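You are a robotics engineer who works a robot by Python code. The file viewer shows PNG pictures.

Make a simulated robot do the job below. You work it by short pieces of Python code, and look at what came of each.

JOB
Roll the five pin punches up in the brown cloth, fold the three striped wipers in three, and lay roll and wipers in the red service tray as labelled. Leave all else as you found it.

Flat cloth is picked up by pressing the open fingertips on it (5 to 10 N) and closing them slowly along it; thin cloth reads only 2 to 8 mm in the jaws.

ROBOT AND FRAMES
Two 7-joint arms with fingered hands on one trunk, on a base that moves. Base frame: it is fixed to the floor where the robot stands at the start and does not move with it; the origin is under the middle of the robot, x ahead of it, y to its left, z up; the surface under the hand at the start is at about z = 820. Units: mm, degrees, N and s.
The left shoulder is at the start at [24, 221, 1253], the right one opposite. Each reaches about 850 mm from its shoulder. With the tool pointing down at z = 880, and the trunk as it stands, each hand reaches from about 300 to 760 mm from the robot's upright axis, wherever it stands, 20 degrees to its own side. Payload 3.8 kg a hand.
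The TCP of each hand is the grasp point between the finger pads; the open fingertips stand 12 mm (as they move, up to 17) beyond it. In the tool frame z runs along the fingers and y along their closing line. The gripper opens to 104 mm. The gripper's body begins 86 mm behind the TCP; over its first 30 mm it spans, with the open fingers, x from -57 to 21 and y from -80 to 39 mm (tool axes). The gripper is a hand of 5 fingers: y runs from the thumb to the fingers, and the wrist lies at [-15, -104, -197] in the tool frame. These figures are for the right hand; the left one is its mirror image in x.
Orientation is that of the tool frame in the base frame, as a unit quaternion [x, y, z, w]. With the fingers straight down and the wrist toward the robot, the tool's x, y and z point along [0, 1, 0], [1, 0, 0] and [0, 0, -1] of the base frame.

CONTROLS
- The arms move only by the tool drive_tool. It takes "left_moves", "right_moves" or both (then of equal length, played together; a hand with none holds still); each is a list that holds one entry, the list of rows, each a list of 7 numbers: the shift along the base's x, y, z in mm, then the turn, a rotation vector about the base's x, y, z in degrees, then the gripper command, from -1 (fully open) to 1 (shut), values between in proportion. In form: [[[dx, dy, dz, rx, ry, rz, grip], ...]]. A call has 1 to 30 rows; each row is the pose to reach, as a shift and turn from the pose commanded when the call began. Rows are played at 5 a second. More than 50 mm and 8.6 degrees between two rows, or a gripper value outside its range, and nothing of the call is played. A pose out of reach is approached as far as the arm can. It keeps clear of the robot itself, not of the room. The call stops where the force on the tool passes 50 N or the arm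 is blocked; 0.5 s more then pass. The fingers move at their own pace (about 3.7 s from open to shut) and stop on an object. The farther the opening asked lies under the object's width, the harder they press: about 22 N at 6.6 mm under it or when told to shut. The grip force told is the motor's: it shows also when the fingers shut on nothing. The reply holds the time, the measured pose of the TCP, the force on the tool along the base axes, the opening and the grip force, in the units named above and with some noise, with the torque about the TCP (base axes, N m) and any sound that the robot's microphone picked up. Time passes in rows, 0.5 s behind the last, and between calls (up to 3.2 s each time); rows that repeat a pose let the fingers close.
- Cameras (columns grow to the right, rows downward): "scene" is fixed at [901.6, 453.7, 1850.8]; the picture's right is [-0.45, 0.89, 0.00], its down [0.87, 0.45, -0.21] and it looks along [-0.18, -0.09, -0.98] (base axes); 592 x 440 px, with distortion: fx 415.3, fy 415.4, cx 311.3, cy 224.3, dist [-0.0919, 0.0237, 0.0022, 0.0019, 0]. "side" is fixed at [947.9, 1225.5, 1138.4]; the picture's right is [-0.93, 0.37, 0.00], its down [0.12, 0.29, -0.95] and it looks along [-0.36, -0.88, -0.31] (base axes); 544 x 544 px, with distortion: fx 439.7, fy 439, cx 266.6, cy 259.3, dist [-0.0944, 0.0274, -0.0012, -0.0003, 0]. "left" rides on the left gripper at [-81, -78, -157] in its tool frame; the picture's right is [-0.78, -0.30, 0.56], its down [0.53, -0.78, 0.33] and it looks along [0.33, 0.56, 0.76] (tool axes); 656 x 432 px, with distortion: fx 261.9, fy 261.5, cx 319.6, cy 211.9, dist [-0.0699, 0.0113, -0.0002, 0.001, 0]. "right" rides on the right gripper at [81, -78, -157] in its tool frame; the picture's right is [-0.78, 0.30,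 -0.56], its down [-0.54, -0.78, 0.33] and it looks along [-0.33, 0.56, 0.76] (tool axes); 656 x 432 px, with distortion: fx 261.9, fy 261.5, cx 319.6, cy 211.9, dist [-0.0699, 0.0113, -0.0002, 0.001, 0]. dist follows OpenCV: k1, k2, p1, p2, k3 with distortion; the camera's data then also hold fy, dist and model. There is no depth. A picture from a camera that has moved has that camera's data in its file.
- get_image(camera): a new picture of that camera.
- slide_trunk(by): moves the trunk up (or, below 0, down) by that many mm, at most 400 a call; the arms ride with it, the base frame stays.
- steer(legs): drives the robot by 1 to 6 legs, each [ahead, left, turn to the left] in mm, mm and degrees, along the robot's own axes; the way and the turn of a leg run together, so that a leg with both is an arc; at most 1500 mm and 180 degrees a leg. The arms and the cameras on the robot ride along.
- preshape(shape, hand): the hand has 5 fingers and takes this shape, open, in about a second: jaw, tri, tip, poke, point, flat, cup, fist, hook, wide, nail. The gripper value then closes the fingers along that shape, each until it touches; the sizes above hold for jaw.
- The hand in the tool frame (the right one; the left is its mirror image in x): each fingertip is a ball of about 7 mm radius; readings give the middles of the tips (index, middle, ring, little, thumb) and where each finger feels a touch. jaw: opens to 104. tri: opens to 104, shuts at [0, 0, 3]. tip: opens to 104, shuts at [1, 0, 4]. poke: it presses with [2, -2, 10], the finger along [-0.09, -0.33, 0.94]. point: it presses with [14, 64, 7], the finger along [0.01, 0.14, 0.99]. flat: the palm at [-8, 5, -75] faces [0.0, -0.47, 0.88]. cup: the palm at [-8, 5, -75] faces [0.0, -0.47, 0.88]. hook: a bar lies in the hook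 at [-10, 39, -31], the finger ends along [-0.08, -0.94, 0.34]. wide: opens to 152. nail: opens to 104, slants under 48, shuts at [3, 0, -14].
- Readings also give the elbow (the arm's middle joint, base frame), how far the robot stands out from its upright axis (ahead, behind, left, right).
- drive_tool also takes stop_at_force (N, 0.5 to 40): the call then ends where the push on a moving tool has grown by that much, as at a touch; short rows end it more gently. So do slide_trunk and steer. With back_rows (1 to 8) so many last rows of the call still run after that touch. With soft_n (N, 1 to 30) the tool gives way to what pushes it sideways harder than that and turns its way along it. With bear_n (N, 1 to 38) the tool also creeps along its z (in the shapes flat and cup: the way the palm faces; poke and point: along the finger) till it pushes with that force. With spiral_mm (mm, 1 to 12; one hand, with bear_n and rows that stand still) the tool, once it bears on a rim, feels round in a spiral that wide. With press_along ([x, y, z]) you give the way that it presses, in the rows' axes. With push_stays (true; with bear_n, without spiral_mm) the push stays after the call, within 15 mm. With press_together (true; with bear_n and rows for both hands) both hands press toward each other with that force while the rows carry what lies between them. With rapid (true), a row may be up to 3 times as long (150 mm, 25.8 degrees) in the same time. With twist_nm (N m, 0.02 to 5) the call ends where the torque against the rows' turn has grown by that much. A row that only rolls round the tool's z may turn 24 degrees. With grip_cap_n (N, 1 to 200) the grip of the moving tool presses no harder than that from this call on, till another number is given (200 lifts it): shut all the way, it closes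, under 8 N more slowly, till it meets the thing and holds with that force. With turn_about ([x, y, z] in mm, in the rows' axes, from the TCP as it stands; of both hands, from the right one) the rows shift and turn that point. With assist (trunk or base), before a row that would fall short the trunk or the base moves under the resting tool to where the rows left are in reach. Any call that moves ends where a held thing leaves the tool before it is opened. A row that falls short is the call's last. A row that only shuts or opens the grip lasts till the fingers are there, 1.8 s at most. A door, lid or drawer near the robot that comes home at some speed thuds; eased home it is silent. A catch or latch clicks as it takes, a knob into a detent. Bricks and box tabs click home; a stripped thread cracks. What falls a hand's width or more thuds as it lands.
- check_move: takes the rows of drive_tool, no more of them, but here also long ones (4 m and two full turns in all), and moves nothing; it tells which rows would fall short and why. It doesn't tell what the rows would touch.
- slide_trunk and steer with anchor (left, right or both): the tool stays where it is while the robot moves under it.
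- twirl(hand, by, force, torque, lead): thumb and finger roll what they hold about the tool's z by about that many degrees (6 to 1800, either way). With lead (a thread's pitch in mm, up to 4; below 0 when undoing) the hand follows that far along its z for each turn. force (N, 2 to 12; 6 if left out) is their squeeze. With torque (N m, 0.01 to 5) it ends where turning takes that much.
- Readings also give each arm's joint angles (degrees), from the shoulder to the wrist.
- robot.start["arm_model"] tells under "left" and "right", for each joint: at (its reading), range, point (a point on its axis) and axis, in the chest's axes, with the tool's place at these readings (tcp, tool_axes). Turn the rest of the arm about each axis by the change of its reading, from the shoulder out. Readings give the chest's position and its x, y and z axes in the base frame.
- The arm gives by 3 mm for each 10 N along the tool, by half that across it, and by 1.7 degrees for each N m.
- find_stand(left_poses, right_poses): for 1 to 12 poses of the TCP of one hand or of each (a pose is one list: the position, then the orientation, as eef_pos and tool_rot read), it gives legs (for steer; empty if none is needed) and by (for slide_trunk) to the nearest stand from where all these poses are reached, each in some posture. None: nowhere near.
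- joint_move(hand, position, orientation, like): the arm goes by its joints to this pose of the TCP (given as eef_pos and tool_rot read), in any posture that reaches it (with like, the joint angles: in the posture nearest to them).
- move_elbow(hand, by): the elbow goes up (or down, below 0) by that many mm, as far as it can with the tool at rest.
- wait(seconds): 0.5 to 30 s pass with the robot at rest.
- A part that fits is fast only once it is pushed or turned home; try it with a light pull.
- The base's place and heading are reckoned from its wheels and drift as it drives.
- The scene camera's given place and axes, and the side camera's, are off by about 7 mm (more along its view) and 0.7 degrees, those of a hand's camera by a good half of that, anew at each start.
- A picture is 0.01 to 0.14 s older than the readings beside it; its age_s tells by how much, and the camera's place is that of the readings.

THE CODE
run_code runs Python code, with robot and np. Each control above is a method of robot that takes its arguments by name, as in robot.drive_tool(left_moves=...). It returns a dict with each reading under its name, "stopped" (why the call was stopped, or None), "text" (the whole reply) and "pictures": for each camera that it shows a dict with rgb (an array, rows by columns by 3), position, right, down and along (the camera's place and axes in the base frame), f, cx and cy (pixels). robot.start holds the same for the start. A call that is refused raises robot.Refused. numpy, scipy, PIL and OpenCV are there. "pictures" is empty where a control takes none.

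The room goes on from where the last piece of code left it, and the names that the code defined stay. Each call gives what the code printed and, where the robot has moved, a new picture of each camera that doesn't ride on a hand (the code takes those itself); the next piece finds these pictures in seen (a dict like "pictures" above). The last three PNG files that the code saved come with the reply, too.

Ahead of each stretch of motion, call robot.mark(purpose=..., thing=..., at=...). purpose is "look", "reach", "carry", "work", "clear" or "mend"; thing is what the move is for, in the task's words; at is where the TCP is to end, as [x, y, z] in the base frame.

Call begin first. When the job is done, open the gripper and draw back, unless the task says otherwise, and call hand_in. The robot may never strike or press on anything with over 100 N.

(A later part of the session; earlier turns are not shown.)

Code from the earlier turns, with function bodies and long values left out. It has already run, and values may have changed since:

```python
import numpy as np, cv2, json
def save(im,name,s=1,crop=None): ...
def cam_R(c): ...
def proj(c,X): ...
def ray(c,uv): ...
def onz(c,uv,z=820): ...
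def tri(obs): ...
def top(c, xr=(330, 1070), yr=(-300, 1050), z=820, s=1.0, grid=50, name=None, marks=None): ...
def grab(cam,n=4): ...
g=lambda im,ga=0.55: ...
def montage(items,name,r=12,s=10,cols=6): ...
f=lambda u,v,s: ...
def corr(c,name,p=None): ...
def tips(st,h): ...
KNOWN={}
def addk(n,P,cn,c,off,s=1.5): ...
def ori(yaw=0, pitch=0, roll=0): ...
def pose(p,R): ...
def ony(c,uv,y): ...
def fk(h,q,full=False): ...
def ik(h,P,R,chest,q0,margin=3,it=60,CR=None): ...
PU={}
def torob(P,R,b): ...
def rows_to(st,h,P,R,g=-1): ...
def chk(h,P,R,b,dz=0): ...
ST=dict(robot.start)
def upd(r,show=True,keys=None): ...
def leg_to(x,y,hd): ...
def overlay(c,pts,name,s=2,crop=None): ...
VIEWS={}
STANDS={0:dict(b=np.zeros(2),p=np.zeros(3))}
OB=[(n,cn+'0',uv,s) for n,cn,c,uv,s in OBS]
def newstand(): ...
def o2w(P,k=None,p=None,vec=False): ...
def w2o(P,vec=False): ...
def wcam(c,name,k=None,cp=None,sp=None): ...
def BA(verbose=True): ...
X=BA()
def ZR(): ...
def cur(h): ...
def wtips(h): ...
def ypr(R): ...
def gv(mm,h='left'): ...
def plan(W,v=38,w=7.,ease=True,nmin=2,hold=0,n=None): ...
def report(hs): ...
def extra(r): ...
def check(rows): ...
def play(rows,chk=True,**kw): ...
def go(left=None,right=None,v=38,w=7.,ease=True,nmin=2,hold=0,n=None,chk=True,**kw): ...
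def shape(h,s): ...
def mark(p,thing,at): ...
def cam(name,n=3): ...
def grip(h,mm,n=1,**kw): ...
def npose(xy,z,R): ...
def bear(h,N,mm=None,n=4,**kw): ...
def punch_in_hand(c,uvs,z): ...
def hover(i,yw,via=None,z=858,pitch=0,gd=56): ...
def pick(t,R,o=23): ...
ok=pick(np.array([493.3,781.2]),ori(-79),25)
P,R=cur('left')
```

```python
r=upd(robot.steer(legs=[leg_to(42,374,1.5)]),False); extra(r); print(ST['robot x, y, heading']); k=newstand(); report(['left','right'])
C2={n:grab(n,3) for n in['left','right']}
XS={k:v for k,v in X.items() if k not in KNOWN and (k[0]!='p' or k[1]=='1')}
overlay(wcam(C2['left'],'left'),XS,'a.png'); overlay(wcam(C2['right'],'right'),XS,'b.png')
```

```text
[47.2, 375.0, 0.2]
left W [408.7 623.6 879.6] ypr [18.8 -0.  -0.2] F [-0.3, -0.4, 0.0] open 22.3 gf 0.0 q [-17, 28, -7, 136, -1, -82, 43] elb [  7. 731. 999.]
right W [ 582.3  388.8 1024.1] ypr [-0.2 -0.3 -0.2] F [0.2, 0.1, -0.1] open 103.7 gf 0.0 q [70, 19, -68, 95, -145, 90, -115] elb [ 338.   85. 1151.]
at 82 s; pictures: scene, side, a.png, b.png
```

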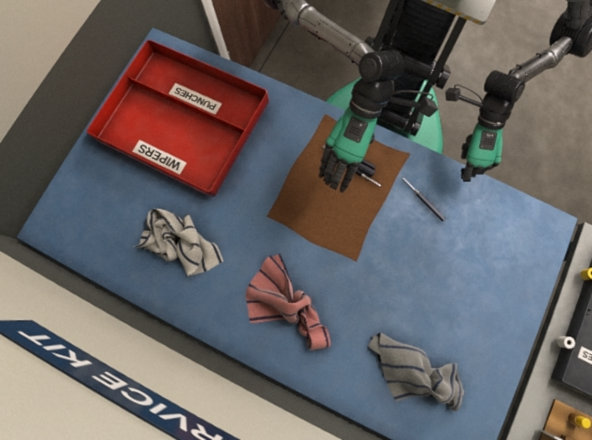

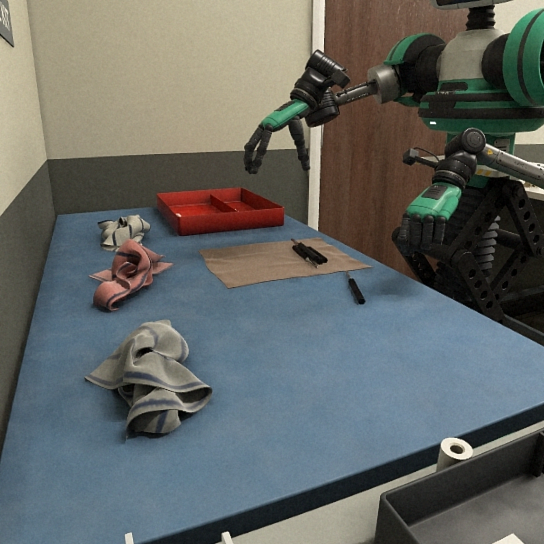

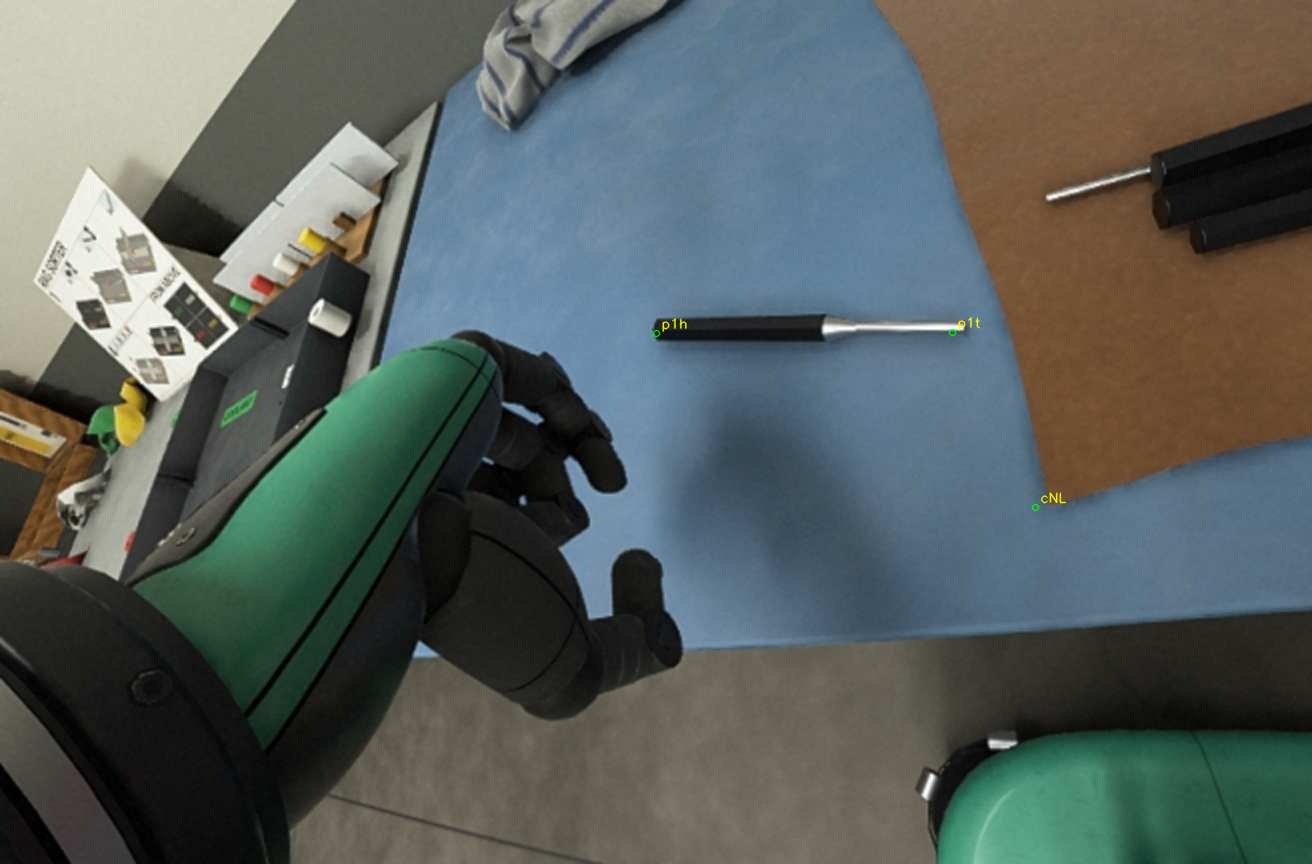

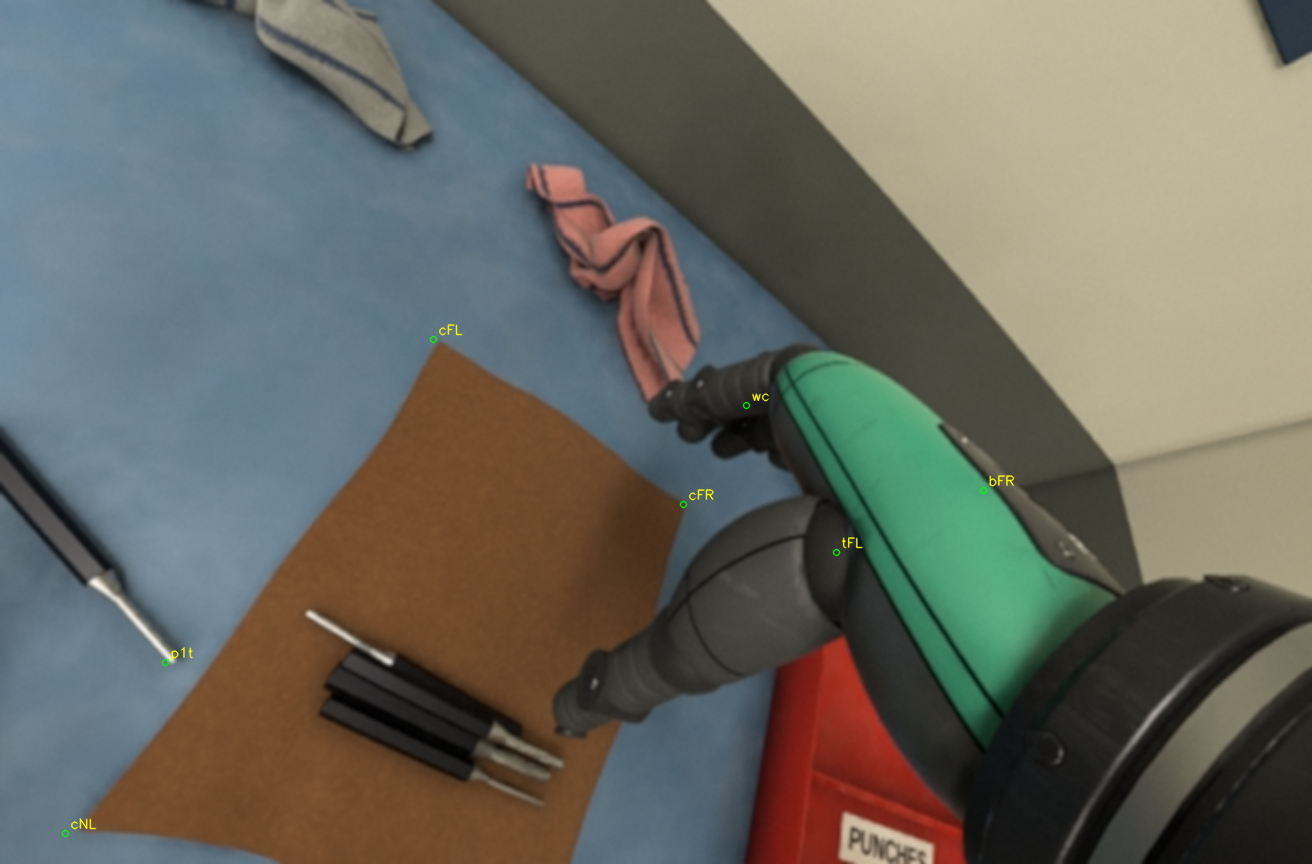

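```python
VIEWS['left2']=('left',C2['left'],2); VIEWS['right2']=('right',C2['right'],2)
new={'left2':{'p1h':(656,329),'p1t':(963,327),'cNL':(1051,508)},'right2':{'cFL':(439,340),'cFR':(686,503),'p1t':(174,661),'cNL':(79,830)}}
for v,o in new.items():
    for n,uv in o.items(): OB.append((n,v,np.array(f(*uv,2)),0.9))
X=BA(False); print(STANDS[2],X['p1h'],X['p1t'])
h,t=X['p1h'],X['p1t']; d=(t-h)[:2]; d/=np.linalg.norm(d); g_=h[:2]+56*d; R=ori(np.degrees(np.arctan2(d[1],d[0]))+90)
mark('reach','pin punch',npose(g_,823,R))
go(left=[(npose(g_+[-15,5],885,R),R,24),(npose(g_,858,R),R,24)],right=[([490,200,975],ori(8),70),([460,150,930],ori(10),50)])
c=cam('left'); top(c,xr=(g_[0]-110,g_[0]+110),yr=(g_[1]-110,g_[1]+110),z=822,s=4,grid=10*2,name='b.png',marks=[h,g_,t]); print(g_)
```

```text
{'b': array([ 47.2, 375. ]), 'p': array([ 1.7,  7.1, -0.7])} [536.1 649.9 823.4] [480.6 510.4 822.5]
  > left joints allow a turn about the tool's z of: [180.0, -140.0]
  > right joints allow a turn about the tool's z of: [320.0, -20.0]
left W [518.6 599.9 843.7] ypr [-21.8   0.3   0.4] F [0.0, 0.0, 0.2] open 23.4 gf 0.0 q [7, 36, -16, 108, 34, -62, 2] elb [ 113.  763. 1014.]
right W [459.7 148.8 929.6] ypr [10.1  0.1  0.1] F [0.3, 0.2, 0.0] open 46.1 gf 0.1 q [46, 78, -65, 130, -140, 54, -126] elb [ 142. -125. 1196.]
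[515.4 597.8]
at 84 s; pictures: scene, side, b.png
```

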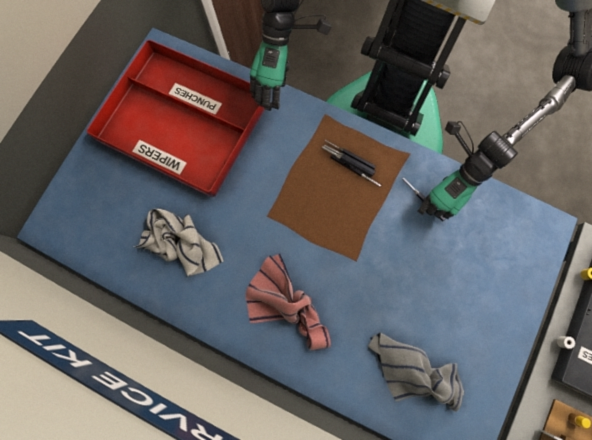

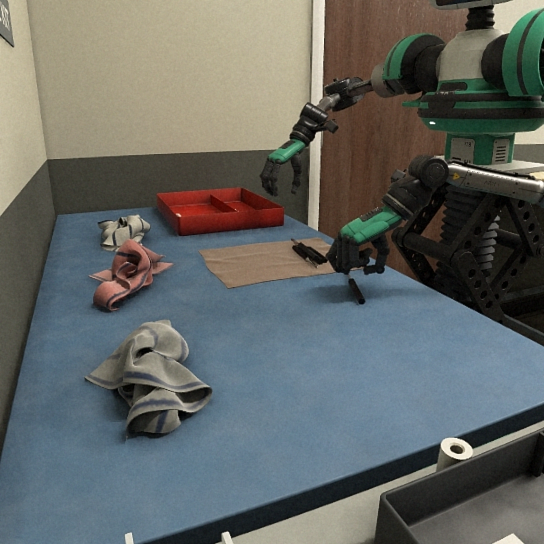

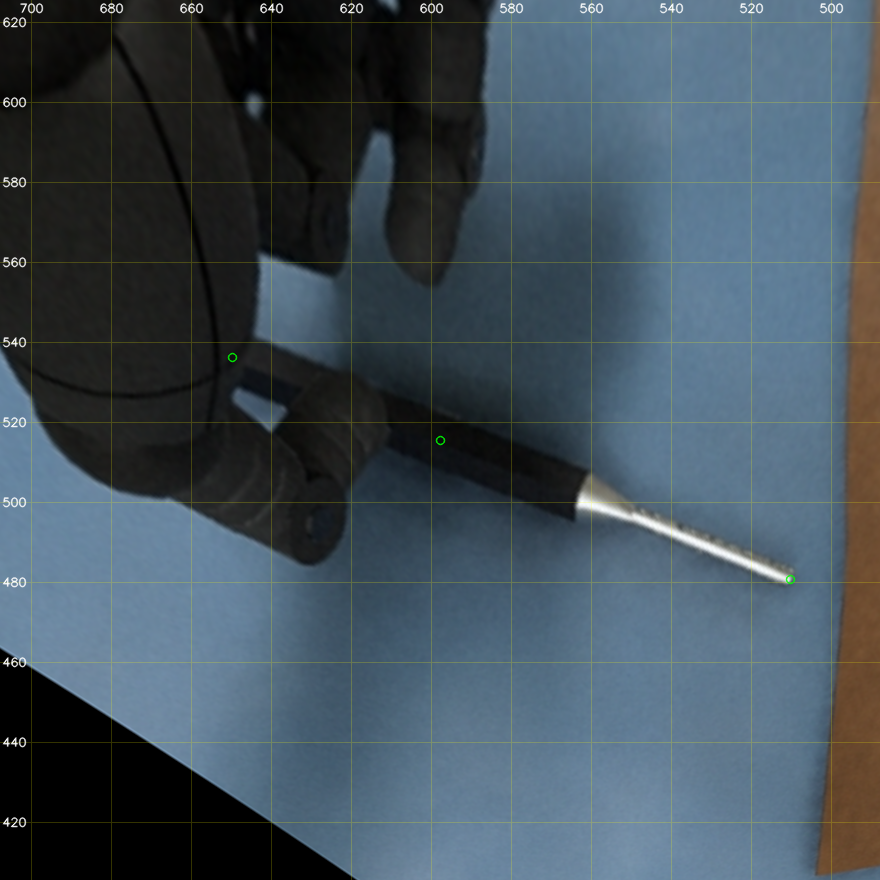

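```python
ok=pick(np.array([515.8,597.5]),ori(-21.5),24)
mark('carry','pin punch',[491,380,832])
if ok:
    R=ori(-5)
    go(left=[([505,490,858],ori(-13),0),(npose([491,388],864,R),R,0),(npose([490,381],851,R),R,0)],v=28,w=6)
    c=cam('left'); save(g(c['rgb'],.7),'a.png',3,crop=(200,130,540,380))
    top(c,xr=(440,580),yr=(260,480),z=836,s=4,grid=20,name='b.png')
    save(g(cam('side')['rgb'],.7),'c.png',10,crop=(270,210,350,280))
```

```text
> left joints allow a turn about the tool's z of: [180.0, -210.0]
left W [517.9 599.8 810.4] ypr [-21.3  -0.3   0. ] F [-0.1, -0.1, 0.1] open 23.4 gf 0.1 q [6, 35, -18, 103, 33, -58, 1] elb [ 110.  755. 1009.]
  > left_mean force: [0.08, -0.11, 0.99]
  > left_touch: [[-6.7, 15.4, -6.4], -, -, -, [-2.5, -19.7, -6.8]]
  > right_mean force: [0.23, 0.22, -0.05]
  > left joints allow a turn about the tool's z of: [170.0, -210.0]
left W [518.6 599.7 807.3] ypr [-21.3  -0.2  -0. ] F [0.1, 0.9, 4.6] open 23.8 gf 0.0 q [6, 34, -18, 103, 33, -57, 1] elb [ 110.  754. 1008.]
  > left_mean force: [0.48, -0.42, 3.18]
  > left_touch: [[-4.1, 8.5, -10.9], -, -, -, [-3.4, -7.5, -13.3]]
  > right_mean force: [0.23, 0.19, -0.05]
  > left joints allow a turn about the tool's z of: [170.0, -210.0]
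left W [518.3 600.  807.4] ypr [-21.3  -0.2  -0. ] F [0.3, -0.6, 3.5] open 9.4 gf 5.1 q [6, 34, -18, 103, 33, -57, 1] elb [ 109.  755. 1008.]
[[-3.1, 11.1, -13.8], [7.5, -2.6, -55.3], [24.8, -6.5, -62.8], [36.0, -6.4, -67.5], [-3.4, -13.0, -15.7]]
  > left_touch: [[-1.0, 3.9, -8.8], -, -, -, [-3.7, -8.2, -10.5]]
  > left joints allow a turn about the tool's z of: [180.0, -140.0]
left W [518.1 600.5 837.6] ypr [-21.3  -0.2  -0. ] F [0.2, -0.4, -1.0] open 7.6 gf 5.1 q [7, 36, -16, 107, 34, -61, 3] elb [ 113.  761. 1013.]
  > left_touch: [[-0.4, 4.2, -9.2], -, -, -, [-4.2, -7.8, -9.8]]
  > left joints allow a turn about the tool's z of: [210.0, -50.0]
left W [491.  383.7 836.2] ypr [-5.2 -0.1 -0.1] F [-0.5, -0.2, -0.7] open 7.6 gf 4.9 q [17, 12, -44, 104, -6, -77, 42] elb [159. 637. 976.]
at 92 s; pictures: scene, side, a.png, b.png, c.png
```

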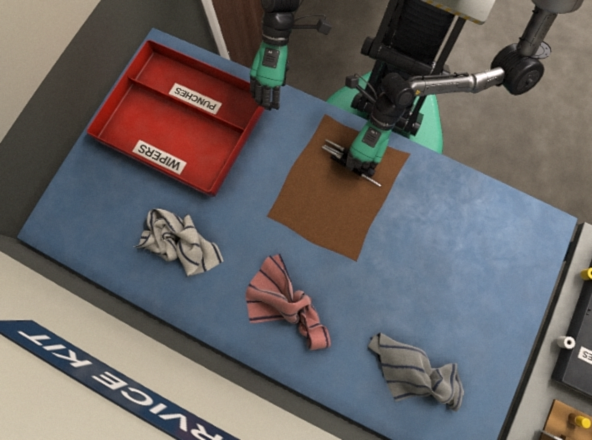

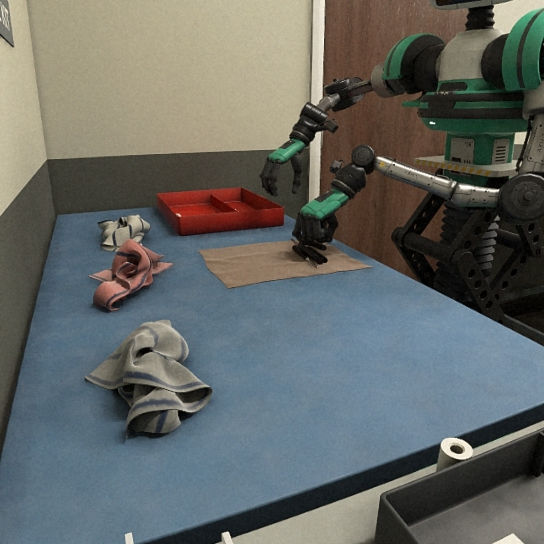

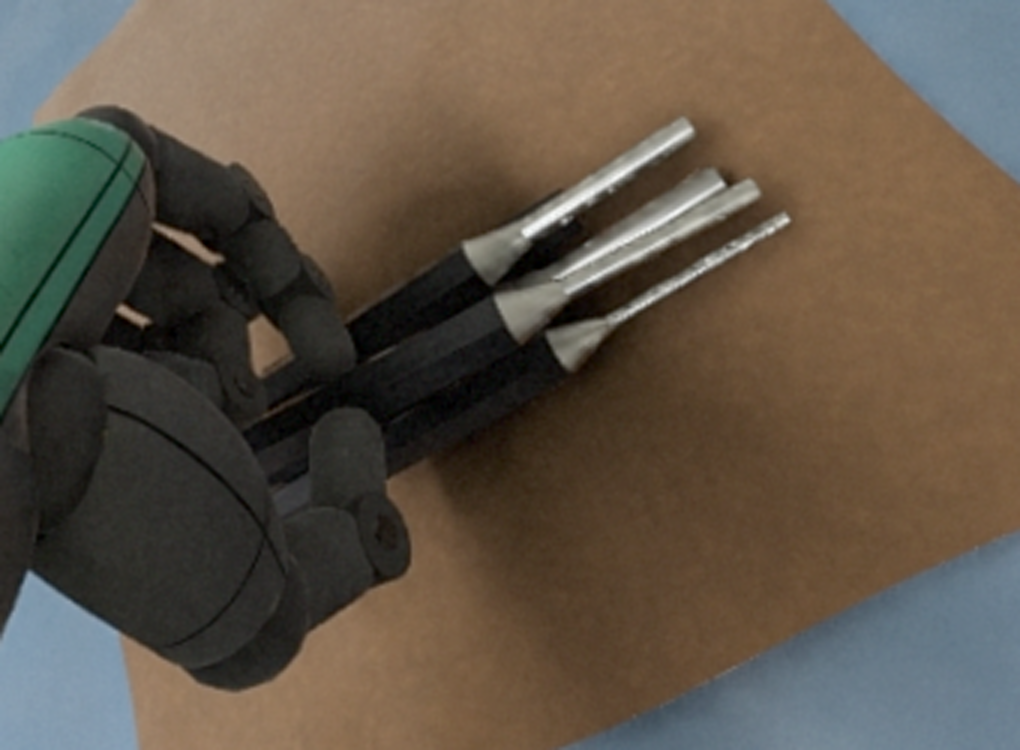

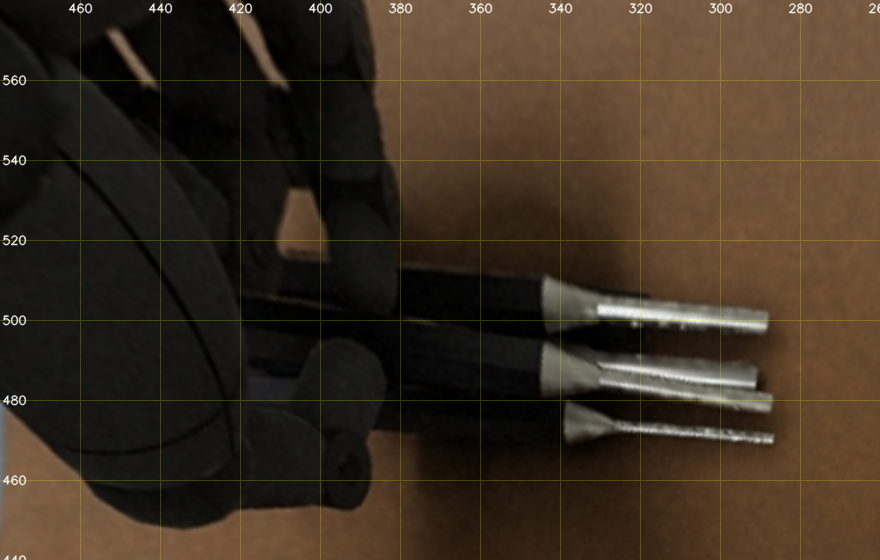

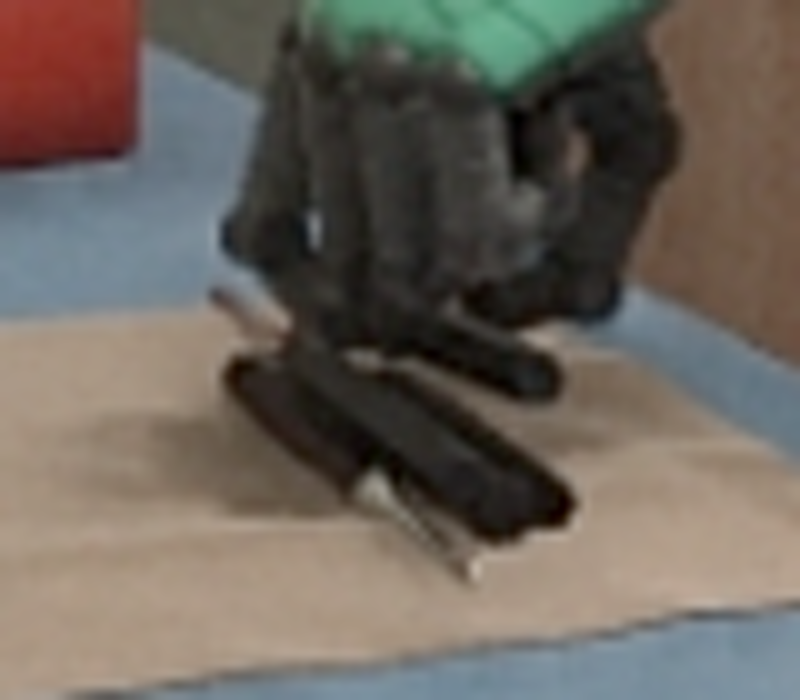

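```python
P,R=cur('left')
go(left=[(P+[1.5,0,-4.5],ori(-4.5),0)],n=2)
grip('left',18,1)
P,R=cur('left')
mark('reach','brown cloth',[430,470,829])
go(left=[(P+[0,2,22],R,22),([440,470,885],ori(-8),40)])
top(cam('scene'),xr=(380,760),yr=(200,560),z=826,s=2.5,grid=20,name='a.png')
save(g(cam('left')['rgb'],.7),'b.png',2)
save(g(cam('side')['rgb'],.7),'c.png',10,crop=(270,210,380,290))
```

```text
> left_touch: [[-1.2, 4.0, -9.4], -, -, -, [-3.8, -7.9, -9.9]]
  > left joints allow a turn about the tool's z of: [210.0, -60.0]
left W [493.5 384.7 831.9] ypr [-4.7  0.  -0.2] F [-0.1, -0.2, -0.8] open 7.6 gf 5.0 q [18, 13, -46, 103, -5, -77, 44] elb [164. 641. 978.]
  > left_mean force: [0.06, -0.12, -0.32]
  > right_mean force: [0.15, 0.17, -0.08]
  > left joints allow a turn about the tool's z of: [210.0, -60.0]
left W [493.  383.7 832.3] ypr [-4.7 -0.1 -0.1] F [0.1, -0.1, 0.3] open 17.3 gf 0.1 q [18, 13, -46, 103, -5, -77, 44] elb [164. 641. 978.]
  > left joints allow a turn about the tool's z of: [230.0, -70.0]
left W [439.4 470.4 884.7] ypr [-7.6 -0.   0. ] F [0.3, -0.1, 0.2] open 38.9 gf 0.0 q [8, 29, -36, 127, 4, -82, 39] elb [115. 725. 992.]
at 96 s; pictures: scene, side, a.png, b.png, c.png
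```

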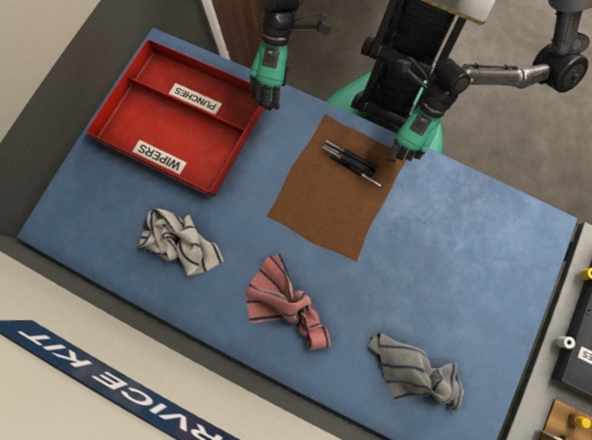

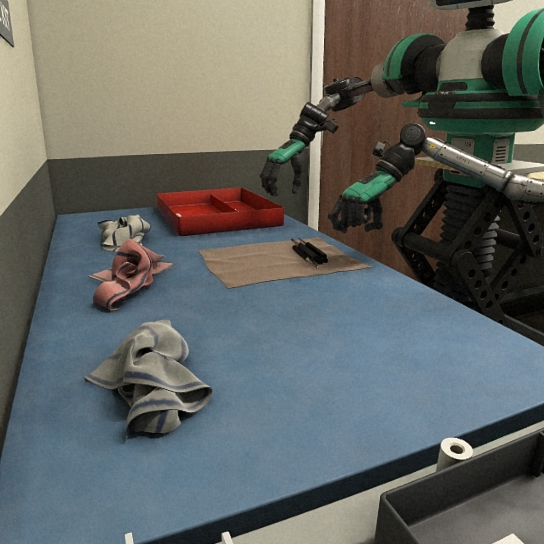

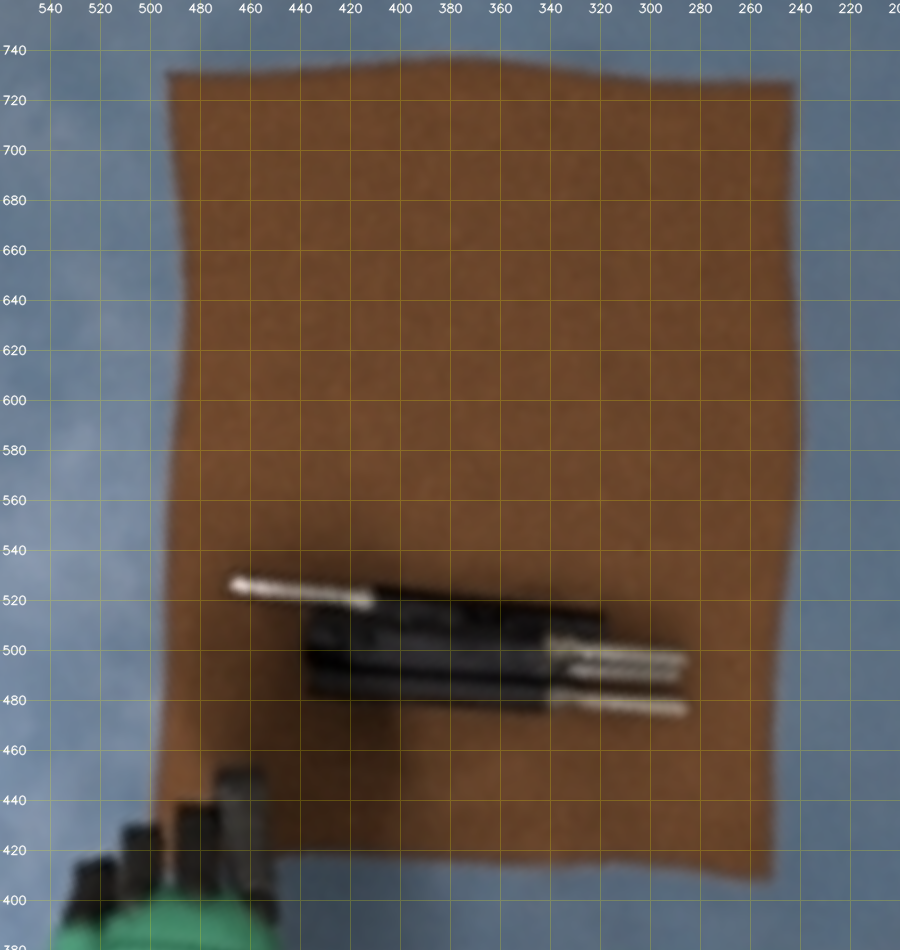

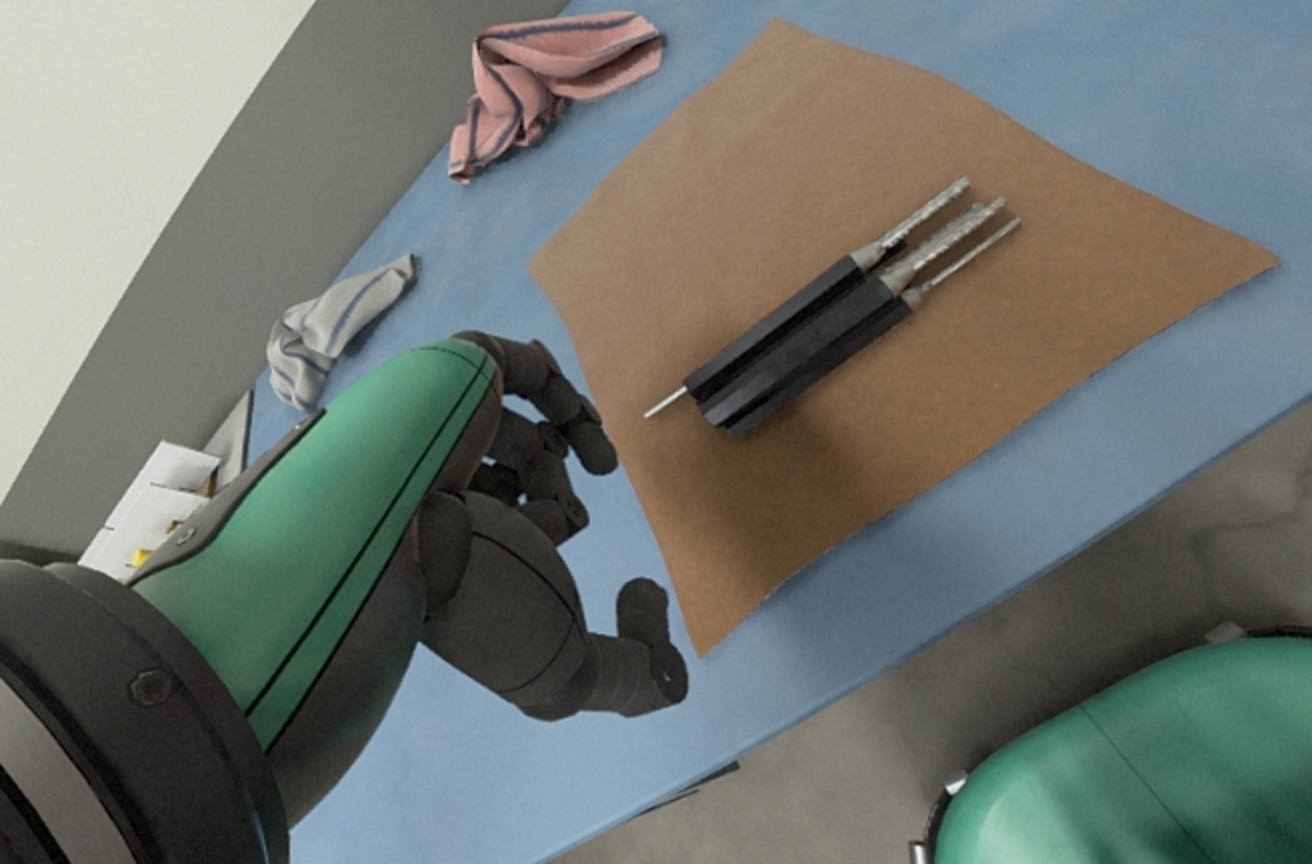

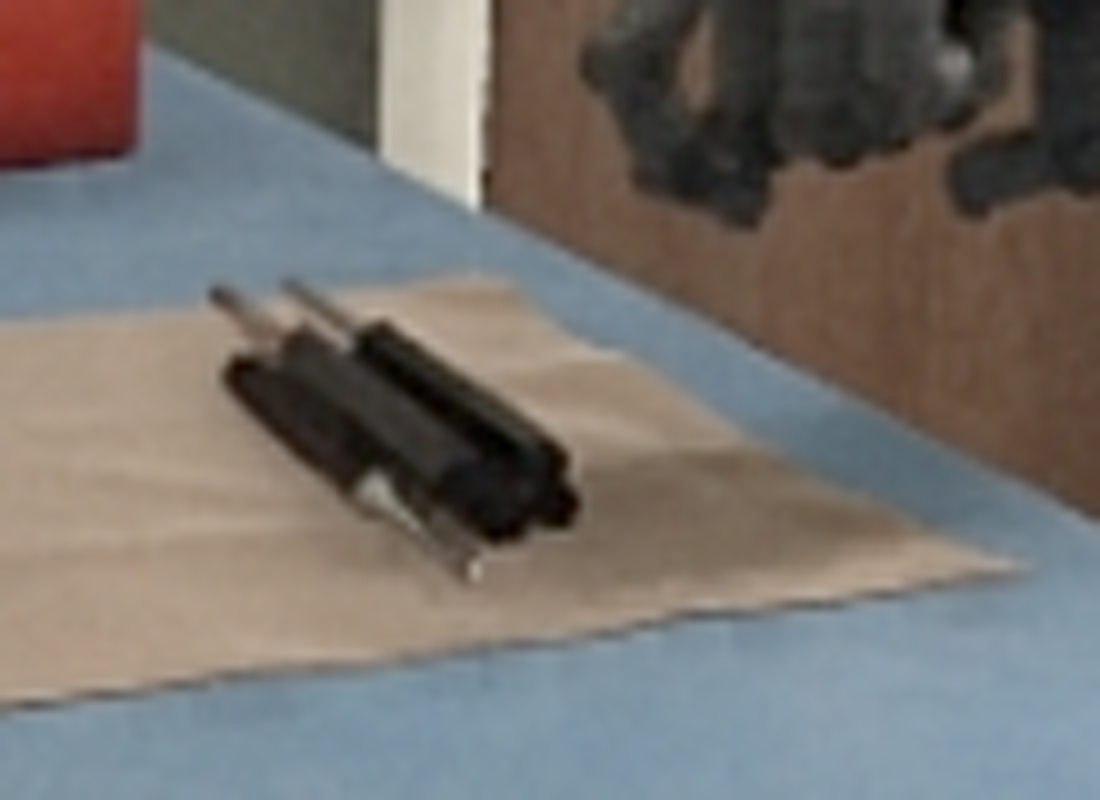

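```python
for dy,yw in [(105,0),(95,5),(90,10),(80,15),(70,20),(60,28)]:
    W={'left':[([430,376+dy,870],ori(-yw),30),([430,376+dy,829],ori(-yw),30),([470,376+dy,880],ori(-yw),30),([530,376+dy,860],ori(-yw,-20),30)],
       'right':[([430,376-dy,870],ori(yw),30),([430,376-dy,829],ori(yw),30),([470,376-dy,880],ori(yw),30),([530,376-dy,860],ori(yw,-20),30)]}
    print(dy,yw,check(plan(W)))
```

```text
105 0 every row is in reach
95 5 every row is in reach
90 10 every row is in reach
80 15 every row is in reach
70 20 every row is in reach
60 28 every row is in reach
at 96 s; pictures: scene, side
```

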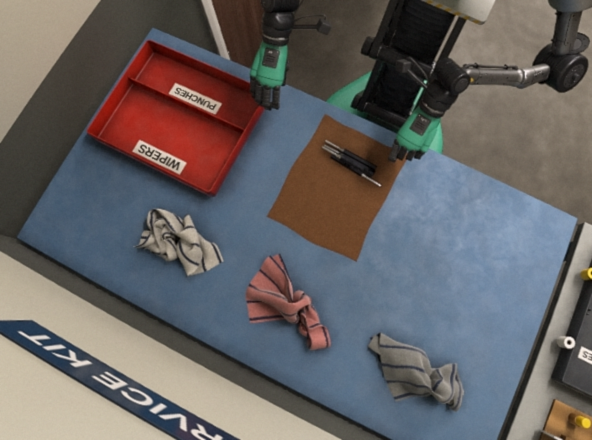

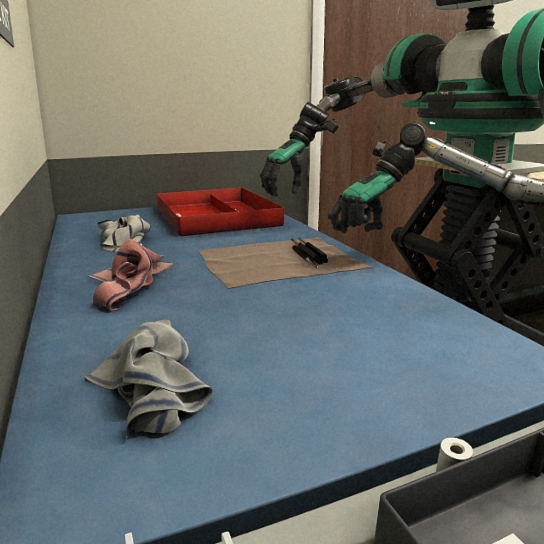

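```python
mark('reach','brown cloth',[434,466,829])
shape('left','tip')
RL,RR=ori(-14),ori(14)
PLh=np.array([436,464,0.]);PRh=np.array([433,282,0.])
go(left=[(PLh+[0,0,875],RL,40),(PLh+[0,0,855],RL,30),(PLh+[0,0,834],RL,30)],right=[(PRh+[8,-45,900],RR,30),(PRh+[0,-3,862],RR,30),(PRh+[0,0,834],RR,30)],v=22)
print(ST['left_fingertips'],ST['right_fingertips'])
def both(name='a.png',crop=(220,130,520,400),s=3,ga=.7):
    a=[cam(h,2) for h in('left','right')]
    cl_=g(a[0]['rgb'],ga)[crop[1]:crop[3],crop[0]:crop[2]]; cr_=g(a[1]['rgb'],ga)[crop[1]:crop[3],639-crop[2]:639-crop[0]]
    save(np.hstack([cl_,cr_]),name,s); return a
a=both()
print(wtips('left')[[0,4]],wtips('right')[[0,1,4]])
top(a[0],xr=(370,540),yr=(330,540),z=819,s=4,grid=20,name='b.png',marks=wtips('left')[[0,4]])
top(a[1],xr=(370,540),yr=(210,420),z=819,s=4,grid=20,name='c.png',marks=wtips('right')[[0,1,4]])
```

```text
left tip [[0.1, 57.0, 2.6], [9.0, -3.9, -47.4], [25.5, -6.8, -54.5], [34.8, -7.6, -62.0], [-1.0, -57.5, 2.3]]
  > left joints allow a turn about the tool's z of: [230.0, -90.0]
  > right joints allow a turn about the tool's z of: [340.0, -50.0]
left W [436.1 463.7 834. ] ypr [-14.4   0.1  -0.1] F [-0.1, -0.3, 0.3] open 30.2 gf 0.1 q [5, 31, -38, 121, 6, -70, 35] elb [103. 732. 994.]
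right W [433.1 282.1 834.3] ypr [13.8  0.1  0.2] F [0.1, 0.1, -0.3] open 30.6 gf 0.1 q [55, 53, -92, 122, -164, 61, -106] elb [ 231.  -59. 1129.]
[[0.2, 19.0, 3.3], [9.8, -3.4, -48.1], [24.5, -6.7, -55.7], [36.0, -8.6, -63.9], [-0.1, -21.0, 1.7]] [[6.0, 22.2, 4.7], [-10.9, 21.9, 3.9], [-26.8, 23.0, -0.7], [-42.6, 24.5, -11.9], [-0.3, -22.6, 2.7]]
[[454.6 459.2 830.7]
 [415.8 468.8 832.3]] [[453.3 293.2 829.7]
 [457.  276.7 830.4]
 [411.3 276.4 831.6]]
at 100 s; pictures: scene, side, a.png, b.png, c.png
```

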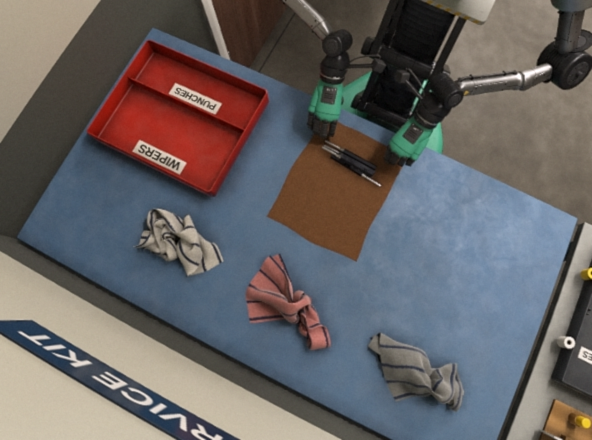

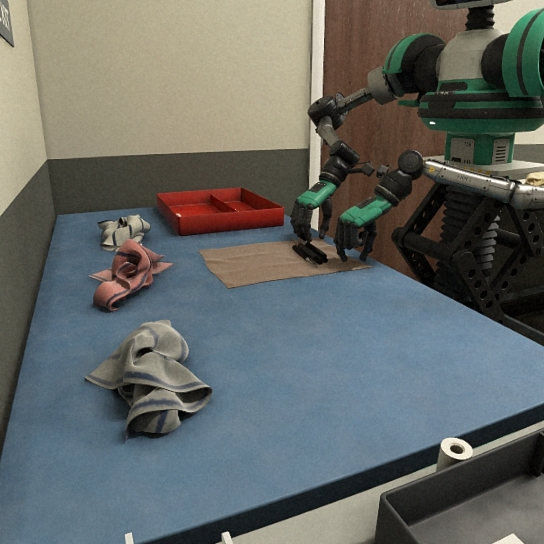

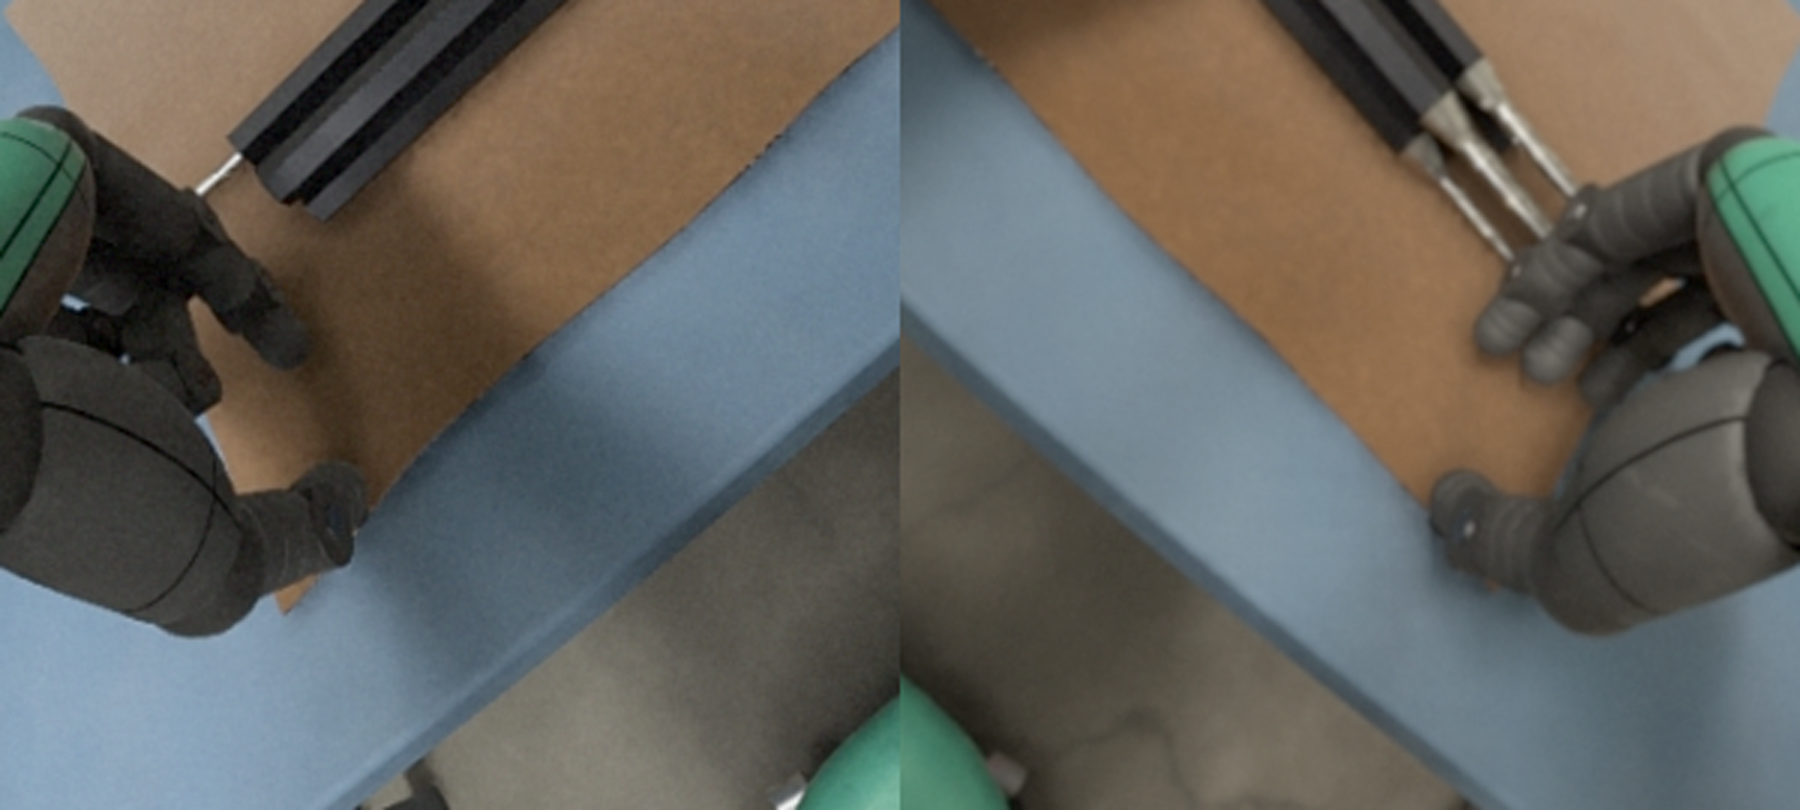

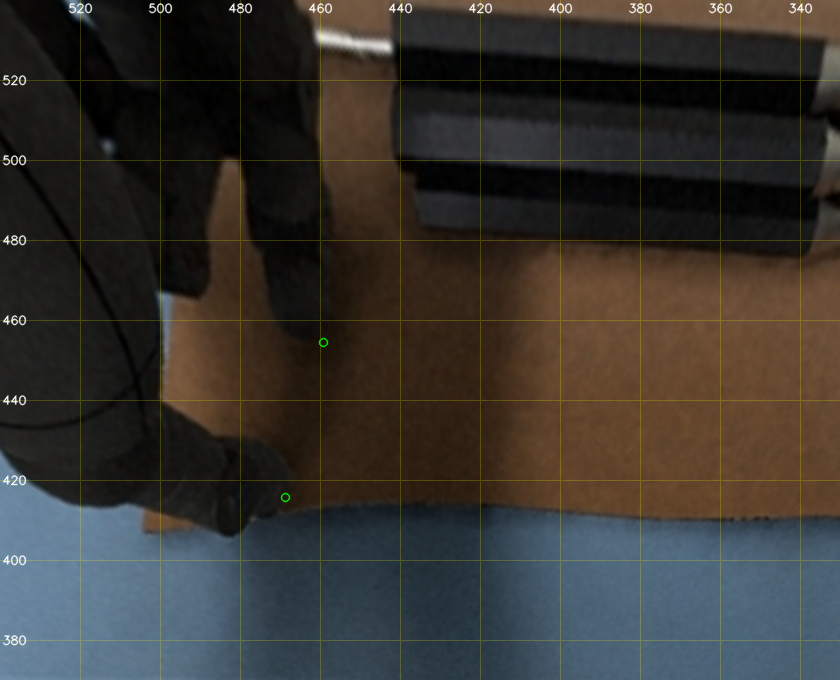

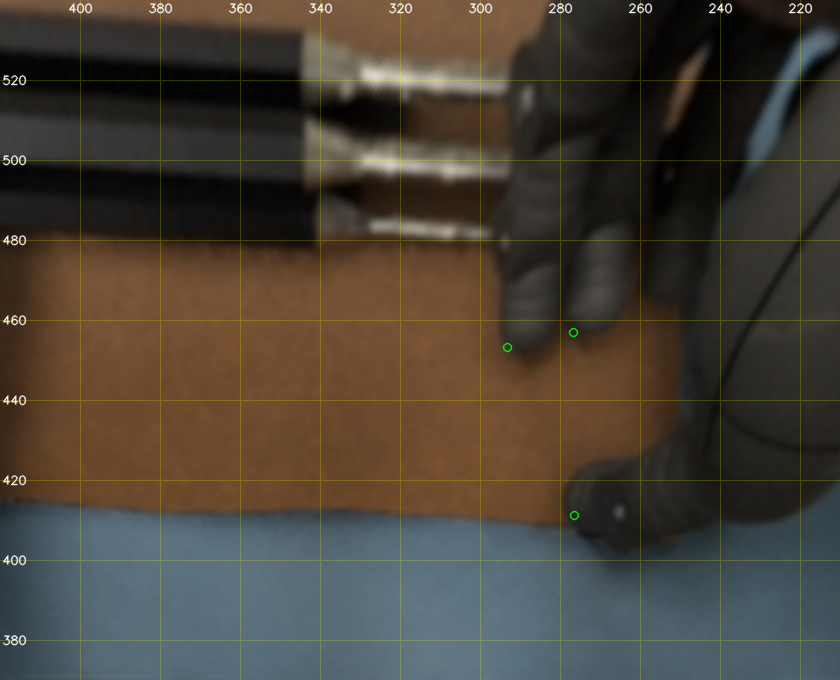

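```python
mark('work','brown cloth',[442,464,828])
go(left=[(PLh+[1,0,829.5],ori(-14,2),30)],right=[(PRh+[2,0,830],ori(14,2),30)],n=5,bear_n=6,grip_cap_n=200,chk=False)
print(wtips('left')[[0,4]],wtips('right')[[0,1,4]])
(Pl,Rl),(Pr,Rr)=cur('left'),cur('right')
go(left=[(Pl+[7,-1,0],Rl,0)],right=[(Pr+[7,1,0],Rr,0)],n=7,ease=False,hold=3,bear_n=6,chk=False)
print(ST['left_fingertips'],ST['right_fingertips'])
a=both()
save(g(cam('side')['rgb'],.7),'c.png',10,crop=(270,200,390,290))
```

```text
> right hand out of reach, approached as far as the arm can: row 3 (row 3: joint 5 at its end (1 is at the shoulder); short by 1.0 mm and 0.0 degrees)
  > left joints allow a turn about the tool's z of: [230.0, -100.0]
  > right joints allow a turn about the tool's z of: [340.0, -50.0]
left W [436.2 463.4 828.3] ypr [-13.8   1.2   0.1] F [-1.5, -0.6, 9.2] open 32.4 gf 0.0 q [4, 31, -39, 120, 4, -68, 36] elb [ 99. 731. 993.]
right W [434.6 281.9 830.7] ypr [13.8  0.5 -0.1] F [-0.8, 1.4, 7.1] open 31.0 gf 0.0 q [60, 52, -98, 121, -164, 60, -102] elb [ 242.  -56. 1140.]
[[457.4 458.4 825.2]
 [414.2 469.1 825. ]] [[454.8 293.1 826.2]
 [458.5 276.6 827. ]
 [411.8 278.3 827. ]]
  > right hand out of reach, approached as far as the arm can: row 1 (row 1: joint 5 at its end (1 is at the shoulder); short by 1.0 mm and 0.0 degrees)
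  > left joints allow a turn about the tool's z of: [230.0, -100.0]
  > right joints allow a turn about the tool's z of: [340.0, -50.0]
left W [438.4 463.4 828. ] ypr [-14.    1.2   0.1] F [0.5, -1.0, 6.1] open 24.1 gf 0.1 q [5, 31, -39, 120, 4, -68, 36] elb [100. 731. 993.]
right W [435.9 280.7 828.1] ypr [13.8  0.6  0. ] F [0.5, 0.8, 2.0] open 23.0 gf 6.9 q [61, 52, -100, 121, -165, 59, -101] elb [ 243.  -56. 1141.]
[[-0.6, 18.2, 4.2], [8.9, -3.8, -46.8], [24.7, -6.9, -54.6], [36.3, -8.2, -62.1], [0.6, -17.6, 1.7]] [[6.0, 10.8, 0.4], [-10.7, 16.3, 2.4], [-27.7, 15.3, 0.0], [-43.4, 17.0, -12.4], [1.6, -5.1, -2.1]]
at 102 s; pictures: scene, side, a.png, c.png
```

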